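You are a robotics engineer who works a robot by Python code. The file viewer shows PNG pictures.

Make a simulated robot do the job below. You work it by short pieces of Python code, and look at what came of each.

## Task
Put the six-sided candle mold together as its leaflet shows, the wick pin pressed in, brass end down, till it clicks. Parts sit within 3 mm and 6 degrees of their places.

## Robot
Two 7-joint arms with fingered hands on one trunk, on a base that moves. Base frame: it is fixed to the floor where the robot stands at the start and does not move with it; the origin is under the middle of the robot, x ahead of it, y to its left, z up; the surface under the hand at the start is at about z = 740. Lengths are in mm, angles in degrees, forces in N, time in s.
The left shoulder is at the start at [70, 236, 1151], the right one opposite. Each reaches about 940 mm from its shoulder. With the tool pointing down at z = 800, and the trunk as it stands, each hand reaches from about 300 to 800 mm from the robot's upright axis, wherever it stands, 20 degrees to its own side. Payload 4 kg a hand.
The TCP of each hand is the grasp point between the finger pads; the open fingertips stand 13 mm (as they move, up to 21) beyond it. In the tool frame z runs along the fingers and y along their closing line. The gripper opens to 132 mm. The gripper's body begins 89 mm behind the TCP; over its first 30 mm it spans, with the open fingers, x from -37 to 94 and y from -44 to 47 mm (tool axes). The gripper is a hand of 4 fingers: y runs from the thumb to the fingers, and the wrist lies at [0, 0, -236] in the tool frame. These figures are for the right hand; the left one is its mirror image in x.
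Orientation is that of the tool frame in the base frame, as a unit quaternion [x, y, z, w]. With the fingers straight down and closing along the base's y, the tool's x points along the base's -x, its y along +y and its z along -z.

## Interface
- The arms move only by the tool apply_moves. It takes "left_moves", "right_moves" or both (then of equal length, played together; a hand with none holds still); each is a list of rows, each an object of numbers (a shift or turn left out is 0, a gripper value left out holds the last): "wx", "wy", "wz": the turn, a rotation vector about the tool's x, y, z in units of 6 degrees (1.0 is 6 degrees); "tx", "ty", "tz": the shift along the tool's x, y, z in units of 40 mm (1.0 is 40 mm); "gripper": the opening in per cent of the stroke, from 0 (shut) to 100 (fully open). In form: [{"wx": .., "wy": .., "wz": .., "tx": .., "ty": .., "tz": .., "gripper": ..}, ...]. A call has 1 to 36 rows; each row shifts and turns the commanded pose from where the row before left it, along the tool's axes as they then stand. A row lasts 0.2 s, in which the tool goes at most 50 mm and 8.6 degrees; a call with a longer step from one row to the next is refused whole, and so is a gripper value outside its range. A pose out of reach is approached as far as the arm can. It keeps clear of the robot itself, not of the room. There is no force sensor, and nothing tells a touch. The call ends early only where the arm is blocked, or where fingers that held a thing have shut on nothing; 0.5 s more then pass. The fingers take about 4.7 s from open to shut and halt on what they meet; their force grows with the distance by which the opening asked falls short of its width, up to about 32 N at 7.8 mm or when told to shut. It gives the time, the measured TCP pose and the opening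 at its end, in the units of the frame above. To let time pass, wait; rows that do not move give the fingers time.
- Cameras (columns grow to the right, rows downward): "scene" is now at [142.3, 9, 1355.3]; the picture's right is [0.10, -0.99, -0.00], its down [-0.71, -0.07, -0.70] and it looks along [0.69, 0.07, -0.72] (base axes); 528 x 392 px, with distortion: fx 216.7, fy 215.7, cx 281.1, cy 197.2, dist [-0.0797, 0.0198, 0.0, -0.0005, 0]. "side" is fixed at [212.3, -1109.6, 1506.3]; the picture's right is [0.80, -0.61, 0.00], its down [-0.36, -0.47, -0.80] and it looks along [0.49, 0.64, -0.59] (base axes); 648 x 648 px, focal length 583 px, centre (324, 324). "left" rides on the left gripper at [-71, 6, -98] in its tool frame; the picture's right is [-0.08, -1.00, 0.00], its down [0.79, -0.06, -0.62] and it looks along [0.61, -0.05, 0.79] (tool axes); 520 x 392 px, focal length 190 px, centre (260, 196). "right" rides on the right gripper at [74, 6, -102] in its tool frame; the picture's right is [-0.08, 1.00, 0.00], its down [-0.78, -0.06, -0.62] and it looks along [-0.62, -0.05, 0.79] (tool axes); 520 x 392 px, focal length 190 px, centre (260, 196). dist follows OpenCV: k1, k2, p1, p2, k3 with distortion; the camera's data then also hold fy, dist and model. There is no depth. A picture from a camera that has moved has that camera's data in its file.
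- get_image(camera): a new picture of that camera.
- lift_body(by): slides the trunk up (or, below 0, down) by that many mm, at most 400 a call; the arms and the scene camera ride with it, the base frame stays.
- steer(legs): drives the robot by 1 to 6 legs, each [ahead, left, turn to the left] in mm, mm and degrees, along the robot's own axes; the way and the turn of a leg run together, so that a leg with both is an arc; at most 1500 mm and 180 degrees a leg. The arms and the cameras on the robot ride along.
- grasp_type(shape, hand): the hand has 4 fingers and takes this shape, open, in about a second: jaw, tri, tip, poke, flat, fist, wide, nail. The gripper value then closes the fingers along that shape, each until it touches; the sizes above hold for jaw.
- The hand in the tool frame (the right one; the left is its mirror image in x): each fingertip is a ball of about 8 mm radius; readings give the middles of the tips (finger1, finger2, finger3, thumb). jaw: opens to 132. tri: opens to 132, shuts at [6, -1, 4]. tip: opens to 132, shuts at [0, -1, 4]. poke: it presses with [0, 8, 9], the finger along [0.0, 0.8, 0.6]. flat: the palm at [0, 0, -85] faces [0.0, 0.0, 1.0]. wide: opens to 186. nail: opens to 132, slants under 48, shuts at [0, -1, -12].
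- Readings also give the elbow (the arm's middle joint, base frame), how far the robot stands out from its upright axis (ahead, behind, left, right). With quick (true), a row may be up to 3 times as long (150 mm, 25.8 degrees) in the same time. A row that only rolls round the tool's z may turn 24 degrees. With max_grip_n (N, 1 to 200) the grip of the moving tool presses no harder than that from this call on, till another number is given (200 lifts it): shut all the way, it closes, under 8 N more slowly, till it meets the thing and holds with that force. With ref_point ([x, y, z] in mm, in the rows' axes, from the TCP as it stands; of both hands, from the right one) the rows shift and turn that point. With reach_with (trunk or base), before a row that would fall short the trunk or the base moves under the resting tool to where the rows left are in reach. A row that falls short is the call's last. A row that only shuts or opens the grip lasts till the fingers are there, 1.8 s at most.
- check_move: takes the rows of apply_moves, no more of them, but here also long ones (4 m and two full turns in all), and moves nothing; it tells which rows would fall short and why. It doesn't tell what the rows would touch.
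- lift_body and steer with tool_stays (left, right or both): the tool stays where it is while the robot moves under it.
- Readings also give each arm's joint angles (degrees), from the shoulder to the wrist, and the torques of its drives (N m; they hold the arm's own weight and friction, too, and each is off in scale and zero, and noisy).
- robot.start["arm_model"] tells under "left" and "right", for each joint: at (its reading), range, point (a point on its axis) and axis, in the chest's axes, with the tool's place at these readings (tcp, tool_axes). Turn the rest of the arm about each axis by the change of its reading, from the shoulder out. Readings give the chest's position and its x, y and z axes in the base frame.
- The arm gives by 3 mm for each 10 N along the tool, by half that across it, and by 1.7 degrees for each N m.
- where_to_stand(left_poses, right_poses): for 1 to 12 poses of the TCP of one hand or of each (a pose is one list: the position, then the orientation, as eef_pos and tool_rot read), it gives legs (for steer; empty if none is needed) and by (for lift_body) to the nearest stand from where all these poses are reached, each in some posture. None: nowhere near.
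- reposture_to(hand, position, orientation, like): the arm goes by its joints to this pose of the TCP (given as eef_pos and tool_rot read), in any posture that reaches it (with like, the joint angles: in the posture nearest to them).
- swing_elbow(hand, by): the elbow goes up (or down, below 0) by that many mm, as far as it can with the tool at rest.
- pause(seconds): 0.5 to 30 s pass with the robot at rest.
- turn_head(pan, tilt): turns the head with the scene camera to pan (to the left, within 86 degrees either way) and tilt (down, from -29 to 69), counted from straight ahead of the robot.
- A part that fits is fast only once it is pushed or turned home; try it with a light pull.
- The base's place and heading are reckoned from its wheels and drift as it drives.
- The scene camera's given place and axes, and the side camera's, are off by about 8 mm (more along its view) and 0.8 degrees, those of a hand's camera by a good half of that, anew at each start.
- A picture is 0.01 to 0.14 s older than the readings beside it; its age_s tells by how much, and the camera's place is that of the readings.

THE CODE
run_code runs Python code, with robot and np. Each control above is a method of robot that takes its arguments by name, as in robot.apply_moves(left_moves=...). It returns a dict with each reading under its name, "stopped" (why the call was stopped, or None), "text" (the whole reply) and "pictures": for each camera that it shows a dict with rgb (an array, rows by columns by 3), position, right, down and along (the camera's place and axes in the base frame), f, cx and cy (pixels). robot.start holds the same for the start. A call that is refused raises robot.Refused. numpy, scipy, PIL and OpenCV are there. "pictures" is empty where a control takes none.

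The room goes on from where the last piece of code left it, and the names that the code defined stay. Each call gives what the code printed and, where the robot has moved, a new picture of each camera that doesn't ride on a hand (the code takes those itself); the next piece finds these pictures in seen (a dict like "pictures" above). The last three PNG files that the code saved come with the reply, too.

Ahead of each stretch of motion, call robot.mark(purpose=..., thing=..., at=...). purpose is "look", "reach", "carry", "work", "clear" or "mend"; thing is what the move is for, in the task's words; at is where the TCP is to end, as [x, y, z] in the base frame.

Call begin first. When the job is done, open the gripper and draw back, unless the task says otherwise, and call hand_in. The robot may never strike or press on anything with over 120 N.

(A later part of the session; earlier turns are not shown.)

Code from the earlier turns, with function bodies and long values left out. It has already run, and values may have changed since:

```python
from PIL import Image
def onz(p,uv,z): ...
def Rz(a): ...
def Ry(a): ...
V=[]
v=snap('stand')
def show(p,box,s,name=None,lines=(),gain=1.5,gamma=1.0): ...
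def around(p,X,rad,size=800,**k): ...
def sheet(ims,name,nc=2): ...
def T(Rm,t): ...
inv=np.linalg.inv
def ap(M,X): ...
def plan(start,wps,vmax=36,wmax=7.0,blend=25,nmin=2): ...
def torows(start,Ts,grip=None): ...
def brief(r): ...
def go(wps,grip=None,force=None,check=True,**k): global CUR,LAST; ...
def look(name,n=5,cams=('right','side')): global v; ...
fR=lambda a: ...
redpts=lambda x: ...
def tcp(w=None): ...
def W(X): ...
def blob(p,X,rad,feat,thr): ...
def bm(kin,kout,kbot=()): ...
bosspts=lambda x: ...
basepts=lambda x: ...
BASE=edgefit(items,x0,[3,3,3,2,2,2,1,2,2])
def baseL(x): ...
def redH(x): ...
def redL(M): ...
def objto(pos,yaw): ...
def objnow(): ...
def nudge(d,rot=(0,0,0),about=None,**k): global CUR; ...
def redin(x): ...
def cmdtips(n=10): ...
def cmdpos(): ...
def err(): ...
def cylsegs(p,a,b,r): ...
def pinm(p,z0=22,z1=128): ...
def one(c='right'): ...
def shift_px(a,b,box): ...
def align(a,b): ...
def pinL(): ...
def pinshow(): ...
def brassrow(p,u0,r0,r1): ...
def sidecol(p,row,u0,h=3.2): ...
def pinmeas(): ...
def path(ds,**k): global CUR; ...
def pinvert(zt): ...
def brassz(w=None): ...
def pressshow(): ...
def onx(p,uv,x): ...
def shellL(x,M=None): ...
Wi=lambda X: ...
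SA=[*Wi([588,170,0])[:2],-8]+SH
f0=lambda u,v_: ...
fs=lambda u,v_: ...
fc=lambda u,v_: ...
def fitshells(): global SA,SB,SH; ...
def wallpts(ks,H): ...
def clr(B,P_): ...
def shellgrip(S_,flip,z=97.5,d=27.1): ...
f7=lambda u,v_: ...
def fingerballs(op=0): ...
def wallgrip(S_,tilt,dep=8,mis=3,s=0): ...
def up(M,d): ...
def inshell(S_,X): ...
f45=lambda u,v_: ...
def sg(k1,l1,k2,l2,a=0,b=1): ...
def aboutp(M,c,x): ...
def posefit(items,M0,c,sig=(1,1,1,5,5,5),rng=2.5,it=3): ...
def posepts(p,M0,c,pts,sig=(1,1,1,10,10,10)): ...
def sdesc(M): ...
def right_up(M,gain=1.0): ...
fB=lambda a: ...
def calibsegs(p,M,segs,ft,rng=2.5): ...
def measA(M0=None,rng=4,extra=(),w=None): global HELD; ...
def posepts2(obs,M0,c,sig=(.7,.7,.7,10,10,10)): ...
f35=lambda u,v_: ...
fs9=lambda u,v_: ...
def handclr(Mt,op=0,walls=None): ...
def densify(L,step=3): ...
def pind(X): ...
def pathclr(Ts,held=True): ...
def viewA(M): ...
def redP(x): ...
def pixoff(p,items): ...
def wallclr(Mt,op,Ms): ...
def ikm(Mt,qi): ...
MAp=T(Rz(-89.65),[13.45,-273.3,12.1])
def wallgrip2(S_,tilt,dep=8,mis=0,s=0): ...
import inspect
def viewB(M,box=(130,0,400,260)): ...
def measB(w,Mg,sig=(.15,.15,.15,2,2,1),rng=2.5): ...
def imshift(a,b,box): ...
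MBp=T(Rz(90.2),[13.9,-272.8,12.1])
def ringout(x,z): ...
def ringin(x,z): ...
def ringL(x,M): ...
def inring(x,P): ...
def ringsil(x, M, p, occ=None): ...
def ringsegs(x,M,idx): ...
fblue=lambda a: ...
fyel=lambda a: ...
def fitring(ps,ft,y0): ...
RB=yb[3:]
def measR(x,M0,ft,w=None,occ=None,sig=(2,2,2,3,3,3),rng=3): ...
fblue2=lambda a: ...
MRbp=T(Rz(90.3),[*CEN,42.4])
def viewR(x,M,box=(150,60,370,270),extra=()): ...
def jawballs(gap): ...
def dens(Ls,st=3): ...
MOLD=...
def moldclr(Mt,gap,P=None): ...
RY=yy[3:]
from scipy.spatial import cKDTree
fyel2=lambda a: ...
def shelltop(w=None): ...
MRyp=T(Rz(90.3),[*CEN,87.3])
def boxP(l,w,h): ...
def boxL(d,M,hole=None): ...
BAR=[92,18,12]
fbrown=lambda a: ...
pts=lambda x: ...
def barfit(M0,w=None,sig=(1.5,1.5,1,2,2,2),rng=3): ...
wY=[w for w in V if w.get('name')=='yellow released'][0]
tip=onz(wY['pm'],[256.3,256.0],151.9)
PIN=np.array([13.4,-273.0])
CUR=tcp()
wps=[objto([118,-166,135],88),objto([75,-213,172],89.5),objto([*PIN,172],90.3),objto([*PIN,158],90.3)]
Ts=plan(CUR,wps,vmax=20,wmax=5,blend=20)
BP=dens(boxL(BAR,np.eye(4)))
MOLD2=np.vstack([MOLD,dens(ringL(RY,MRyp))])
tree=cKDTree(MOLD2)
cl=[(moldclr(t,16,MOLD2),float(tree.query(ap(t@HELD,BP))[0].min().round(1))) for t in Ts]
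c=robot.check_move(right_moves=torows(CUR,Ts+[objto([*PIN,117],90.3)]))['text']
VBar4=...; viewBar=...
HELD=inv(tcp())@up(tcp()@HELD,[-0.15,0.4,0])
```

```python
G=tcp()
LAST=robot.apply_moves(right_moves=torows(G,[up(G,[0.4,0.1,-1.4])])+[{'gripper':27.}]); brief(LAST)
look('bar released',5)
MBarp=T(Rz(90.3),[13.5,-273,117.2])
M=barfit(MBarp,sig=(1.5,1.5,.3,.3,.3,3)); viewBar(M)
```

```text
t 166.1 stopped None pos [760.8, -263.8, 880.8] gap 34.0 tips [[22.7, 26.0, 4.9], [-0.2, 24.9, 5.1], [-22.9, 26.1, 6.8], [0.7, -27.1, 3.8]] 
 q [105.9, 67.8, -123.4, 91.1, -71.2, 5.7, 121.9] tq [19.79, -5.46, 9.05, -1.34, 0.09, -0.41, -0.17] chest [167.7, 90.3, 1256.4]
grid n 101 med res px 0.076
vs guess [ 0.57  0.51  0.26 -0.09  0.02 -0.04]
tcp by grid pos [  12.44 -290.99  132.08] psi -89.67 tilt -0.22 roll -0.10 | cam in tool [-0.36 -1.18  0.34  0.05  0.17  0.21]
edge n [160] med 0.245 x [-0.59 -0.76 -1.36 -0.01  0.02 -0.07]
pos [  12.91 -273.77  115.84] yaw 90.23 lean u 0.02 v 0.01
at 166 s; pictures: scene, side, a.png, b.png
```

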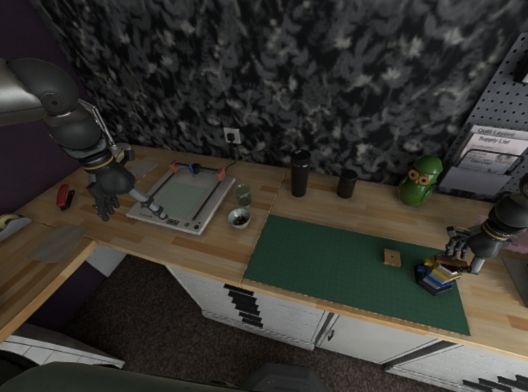

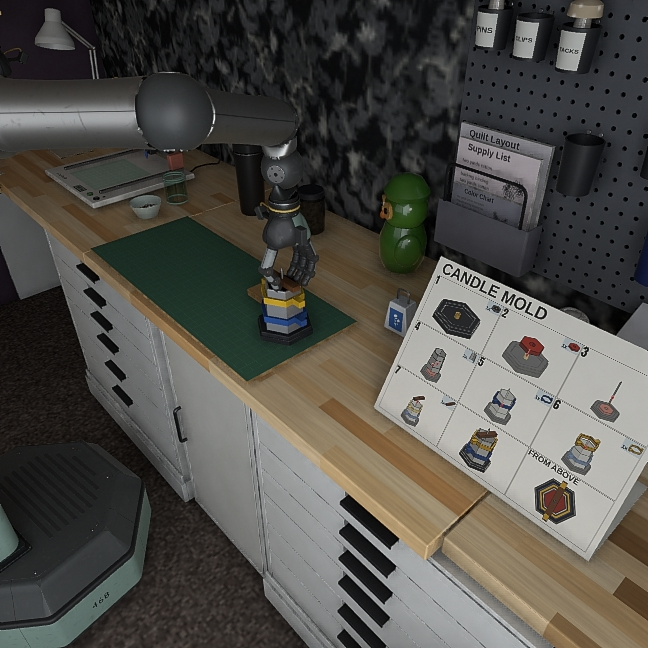

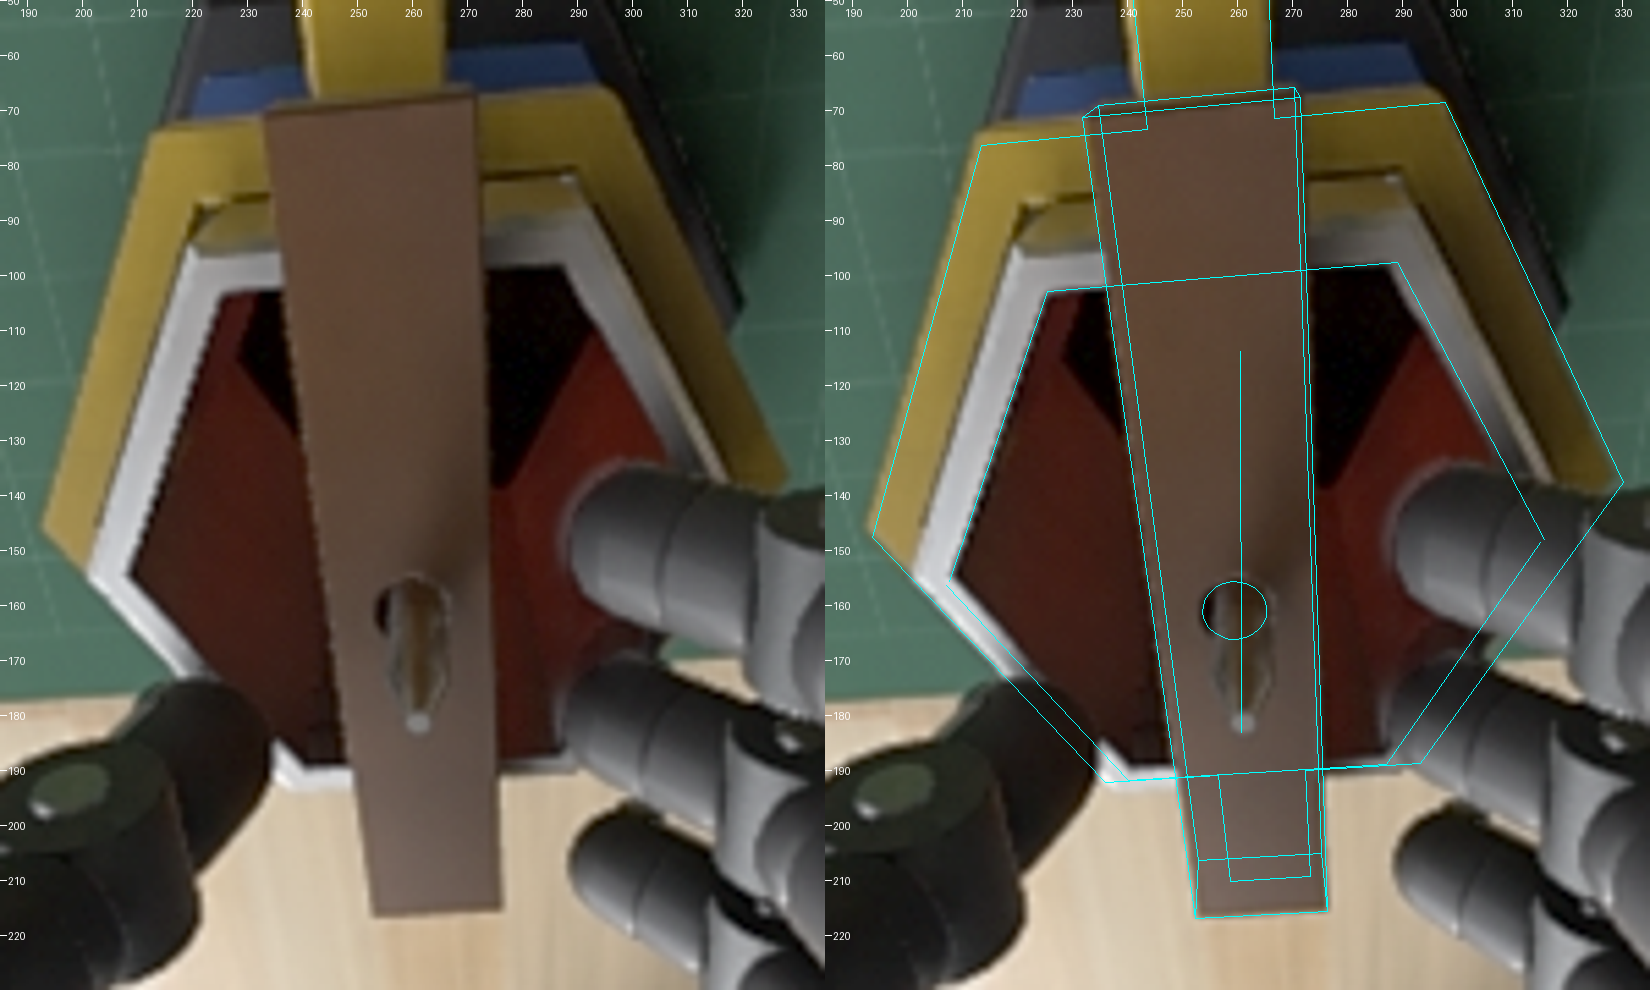

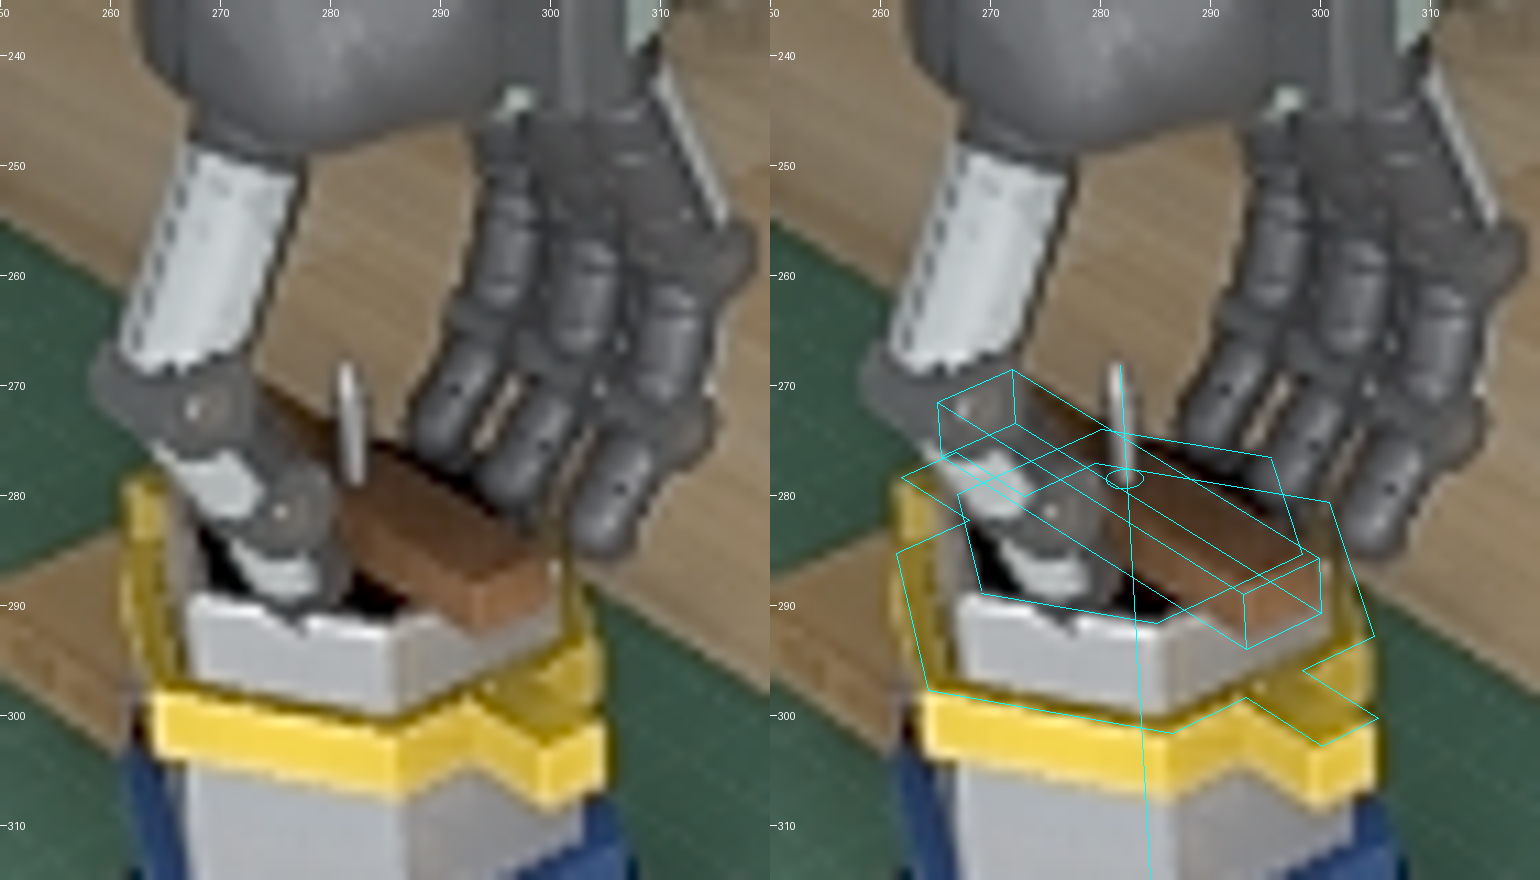

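```python
CUR=tcp(); G=CUR.copy()
wps=[up(G,[0,0,70]),up(G,[-130,40,140])]
c=robot.check_move(right_moves=torows(CUR,plan(CUR,wps,vmax=18,blend=20)))['text']; print(c[:60])
if c.startswith('every row'):
    robot.mark(purpose='clear',thing='brown bar',at=W(wps[-1][:3,3]))
    go(wps,grip=lambda i,n:27. if i<2 else 75.,check=False,vmax=18,blend=20)
    look('final',7)
    L=boxL(BAR,MBarp,3.5)[1:2]+ringL(RY,MRyp)[:1]+ringL(RB,MRbp)[:1]+[l for s in (MAp,MBp) for l in shellL(SA,s)[1:2]]+pinvert(151.9)+baseL(BASE)[:2]
    sheet([around(v['pm'],[13,-273,80],75,size=850,lines=l,gamma=.7,gain=1.2) for l in ([],L)],'a.png')
    sheet([show(v['sm'],(245,255,325,350),9,None,gamma=.7,gain=1.2),show(v['sm'],(445,420,515,480),12,None,gain=1.1)],'b.png')
    sheet([show(v['sm'],(520,465,595,535),11,None,gain=1.1)],'c.png')
```

```text
right hand would fall short: row 11, 12, 13, 14 (row 11: joi
at 166 s; pictures: scene, side
```

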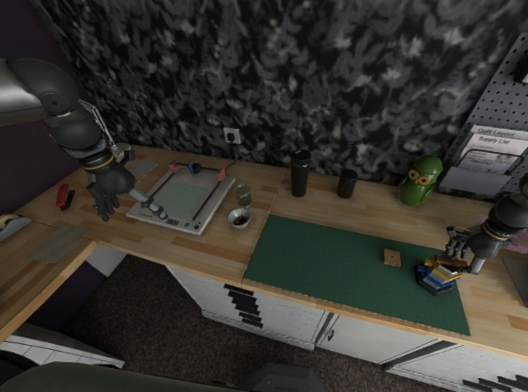

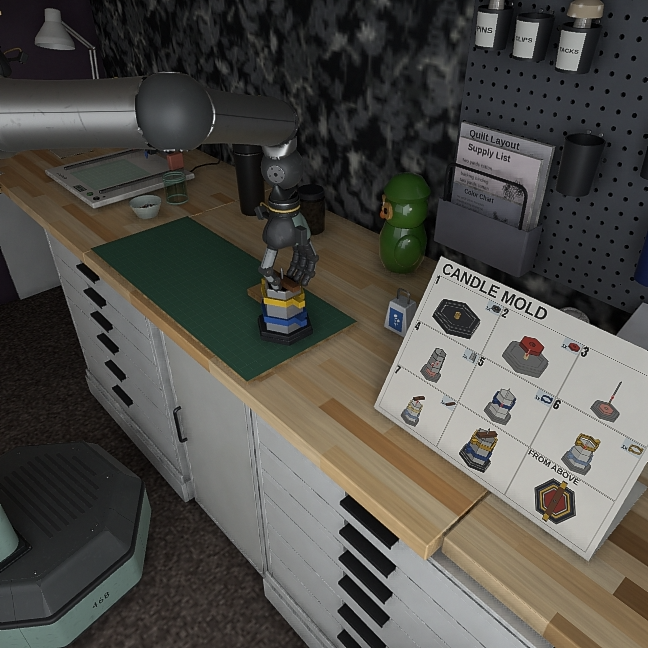

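```python
CUR=tcp(); G=CUR.copy()
wps=[up(G,[0,0,65]),T(Ry(-12)@G[:3,:3],G[:3,3]+[-70,170,110])]
Ts=plan(CUR,wps,vmax=18,blend=20); print([moldclr(t,50,MOLD2) for t in Ts])
c=robot.check_move(right_moves=torows(CUR,Ts))['text']; print(c[:200])
if c.startswith('every row'):
    robot.mark(purpose='clear',thing='brown bar',at=W(wps[-1][:3,3]))
    go(wps,grip=lambda i,n:27. if i<2 else 75.,check=False,vmax=18,blend=20)
    look('final',7)
    L=boxL(BAR,MBarp,3.5)[1:2]+ringL(RY,MRyp)[:1]+ringL(RB,MRbp)[:1]+[l for s in (MAp,MBp) for l in shellL(SA,s)[1:2]]+pinvert(151.9)+baseL(BASE)[:2]
    sheet([around(v['pm'],[13,-273,80],75,size=850,lines=l,gamma=.7,gain=1.2) for l in ([],L)],'a.png')
    sheet([show(v['sm'],(245,255,325,350),9,None,gamma=.7,gain=1.2),show(v['sm'],(445,420,515,480),12,None,gain=1.1)],'b.png')
    sheet([show(v['sm'],(520,465,595,535),11,None,gain=1.1)],'c.png')
```

```text
[8.9, 22.6, 26.0, 34.6, 41.3, 43.8, 45.1, 51.2, 61.2, 73.8, 87.9, 102.9, 118.6, 134.6, 146.2, 151.6]
every row is in reach
right fingertips at the last pose, as now bent (base frame): [[701.0, -73.0, 989.0], [702.0, -96.0, 989.0], [705.0, -119.0, 988.0], [651.0, -101.0, 979.0]]
t 169.8 stopped None pos [674.9, -97.4, 988.5] gap 98.7 tips [[23.1, 57.1, 6.0], [-0.2, 58.0, 5.0], [-23.5, 56.0, 6.0], [0.1, -58.8, 3.8]] 
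 q [120.0, 63.3, -116.3, 131.0, -79.1, -1.1, 164.9] tq [17.45, -6.23, 8.88, -2.2, 0.08, -0.64, -0.09] chest [166.9, 91.5, 1249.7]
grid n 282 med res px 0.062
vs guess [-0.21  0.82  0.92 -0.07 -0.02 -0.05]
tcp by grid pos [ -59.12 -118.32  238.56] psi -89.52 tilt 0.11 roll 11.79 | cam in tool [1.04 0.23 1.31 0.04 0.15 0.19]
at 170 s; pictures: scene, side, a.png, b.png, c.png
```

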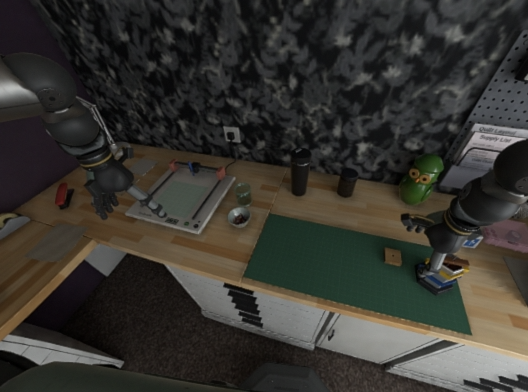

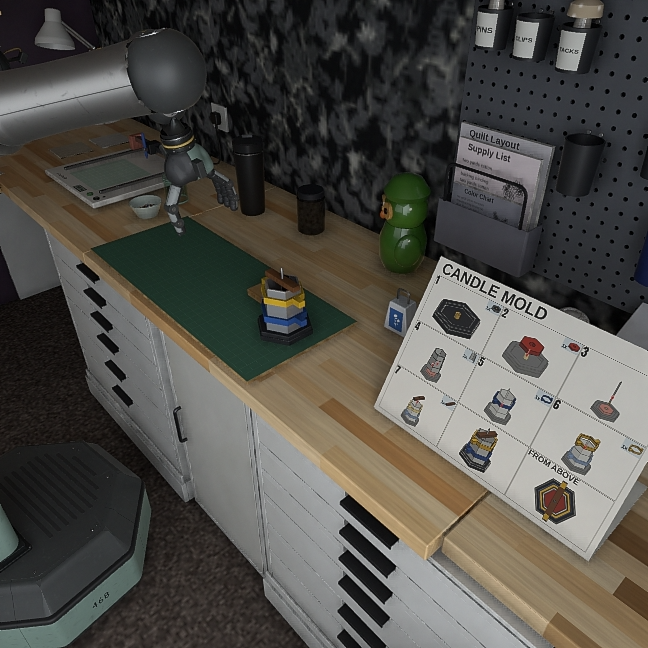

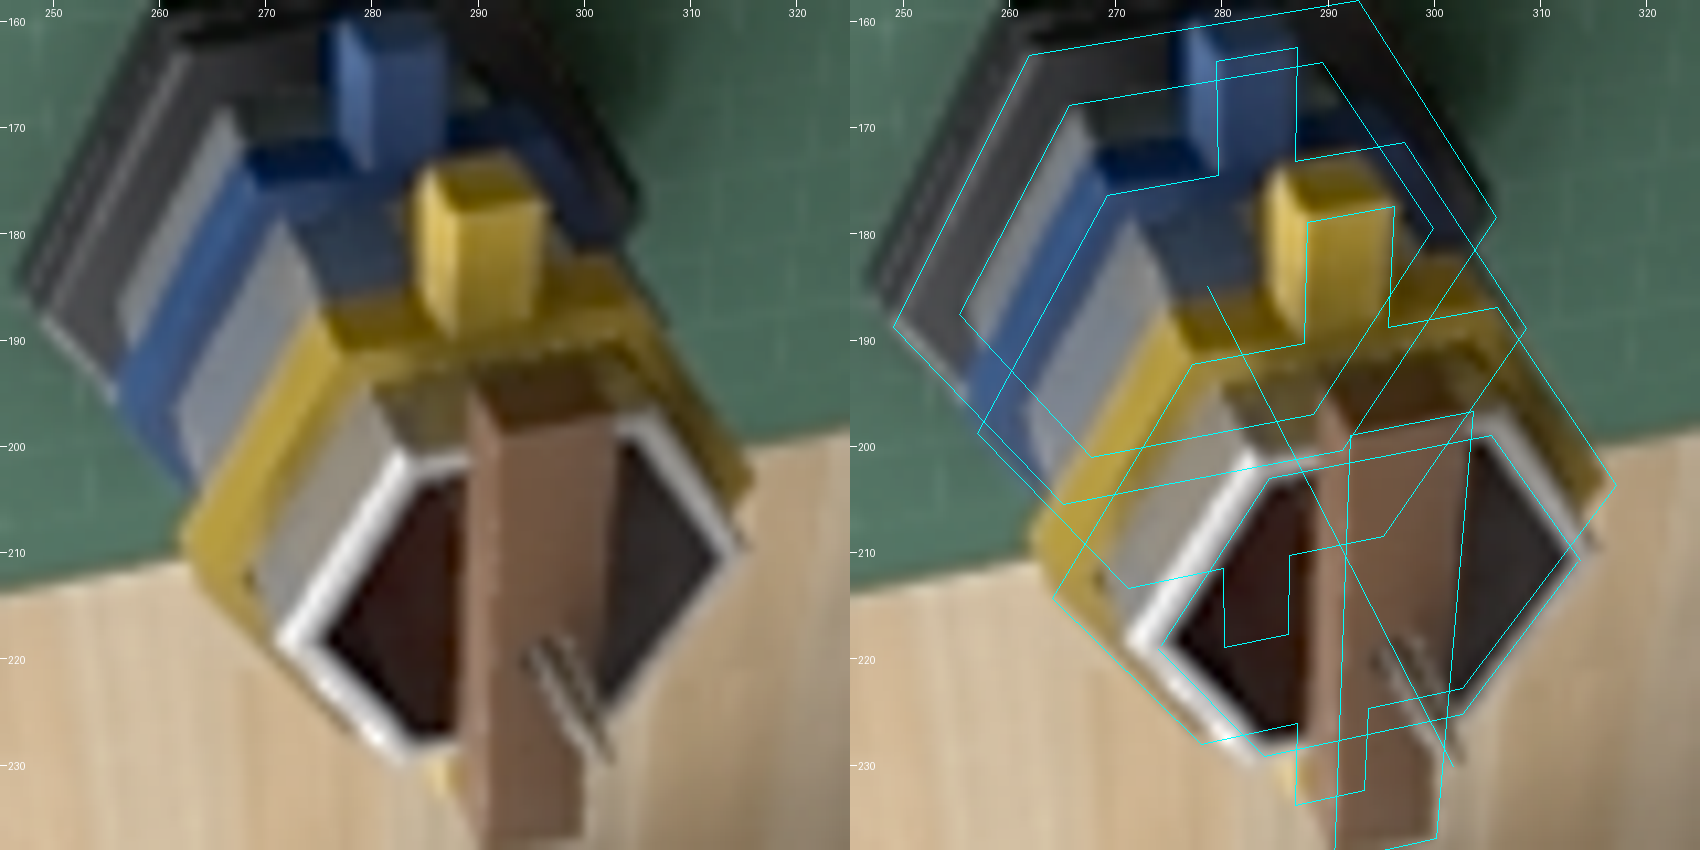

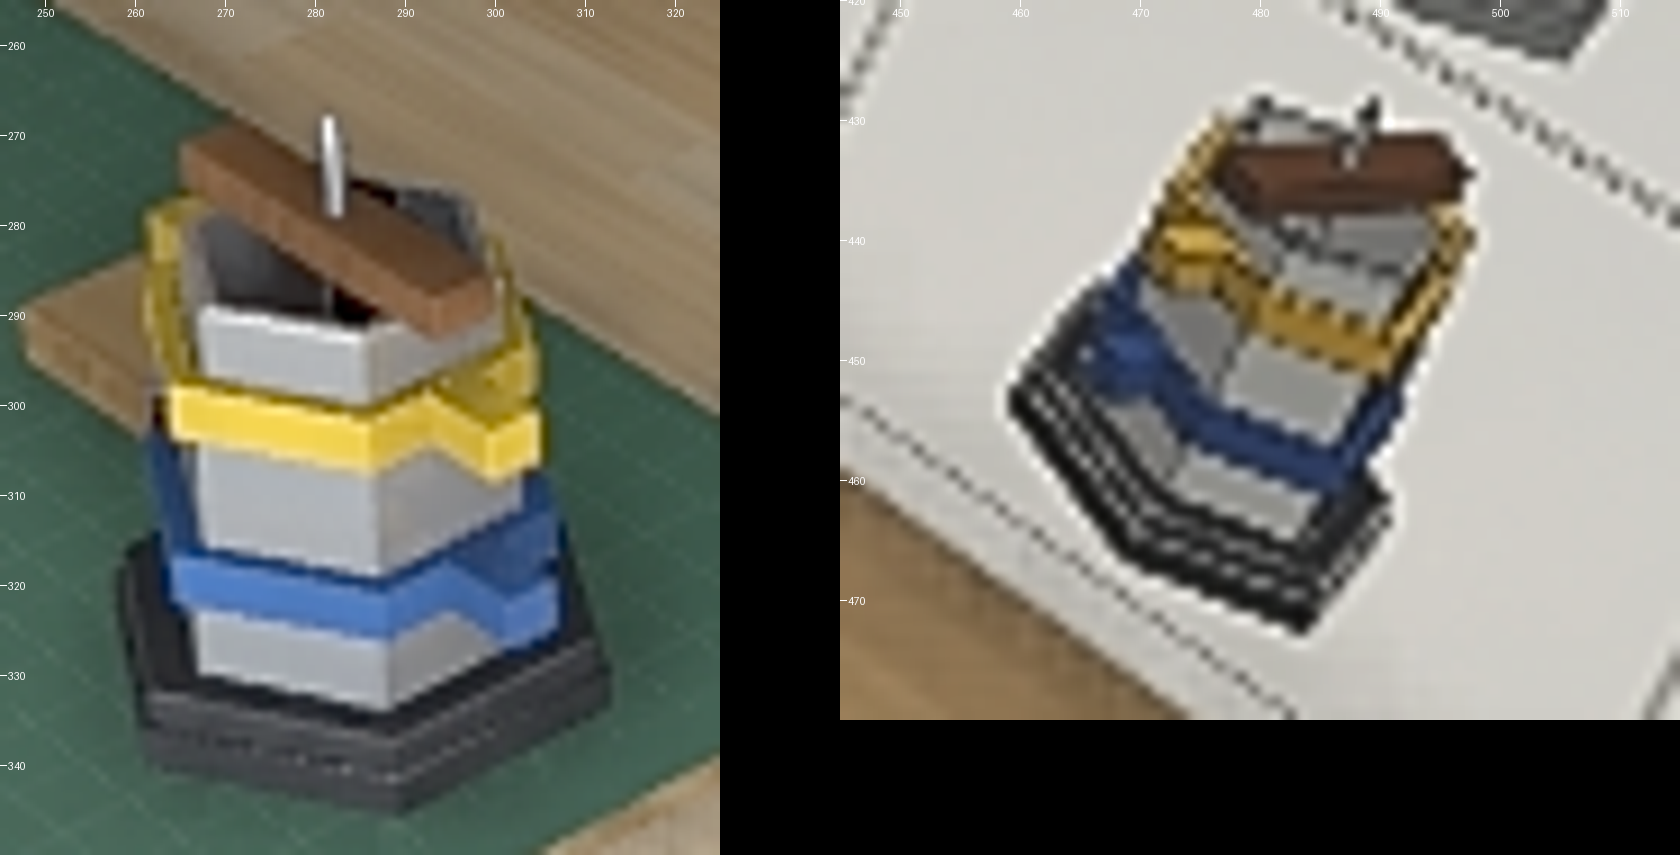

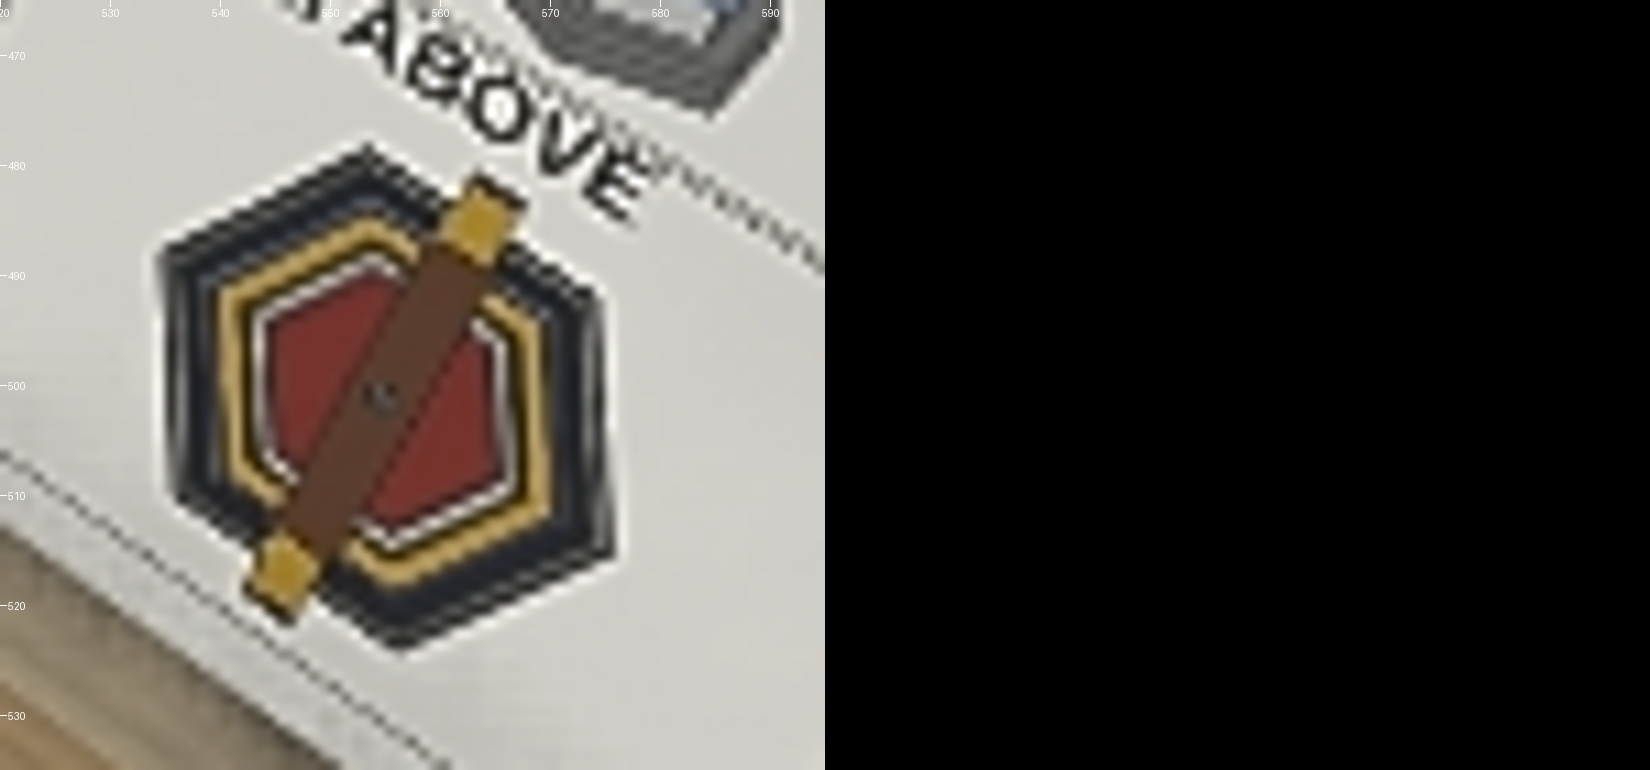

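```python
a=robot.start['pictures']['side']['rgb'].astype(float); b=v['side']['rgb'].astype(float)
d=np.clip(abs(a-b*a.mean()/b.mean())*3,0,255)
Image.fromarray(np.hstack([a,b,d]).astype(np.uint8)).save('a.png')
```

```text
at 170 s; pictures: a.png
```

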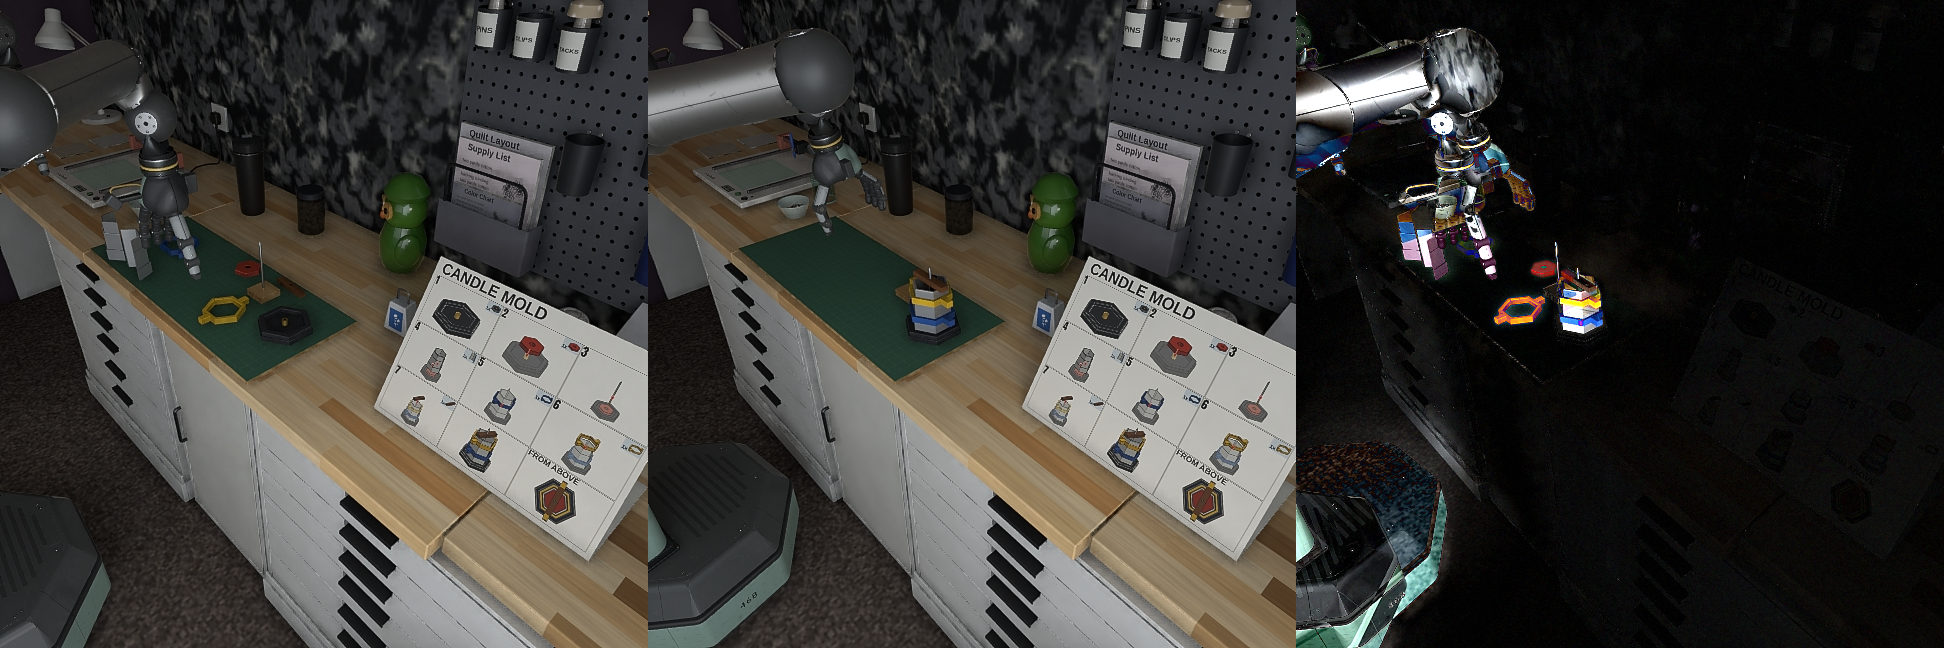

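Request:
hand_in()

```text
Handed in.
```

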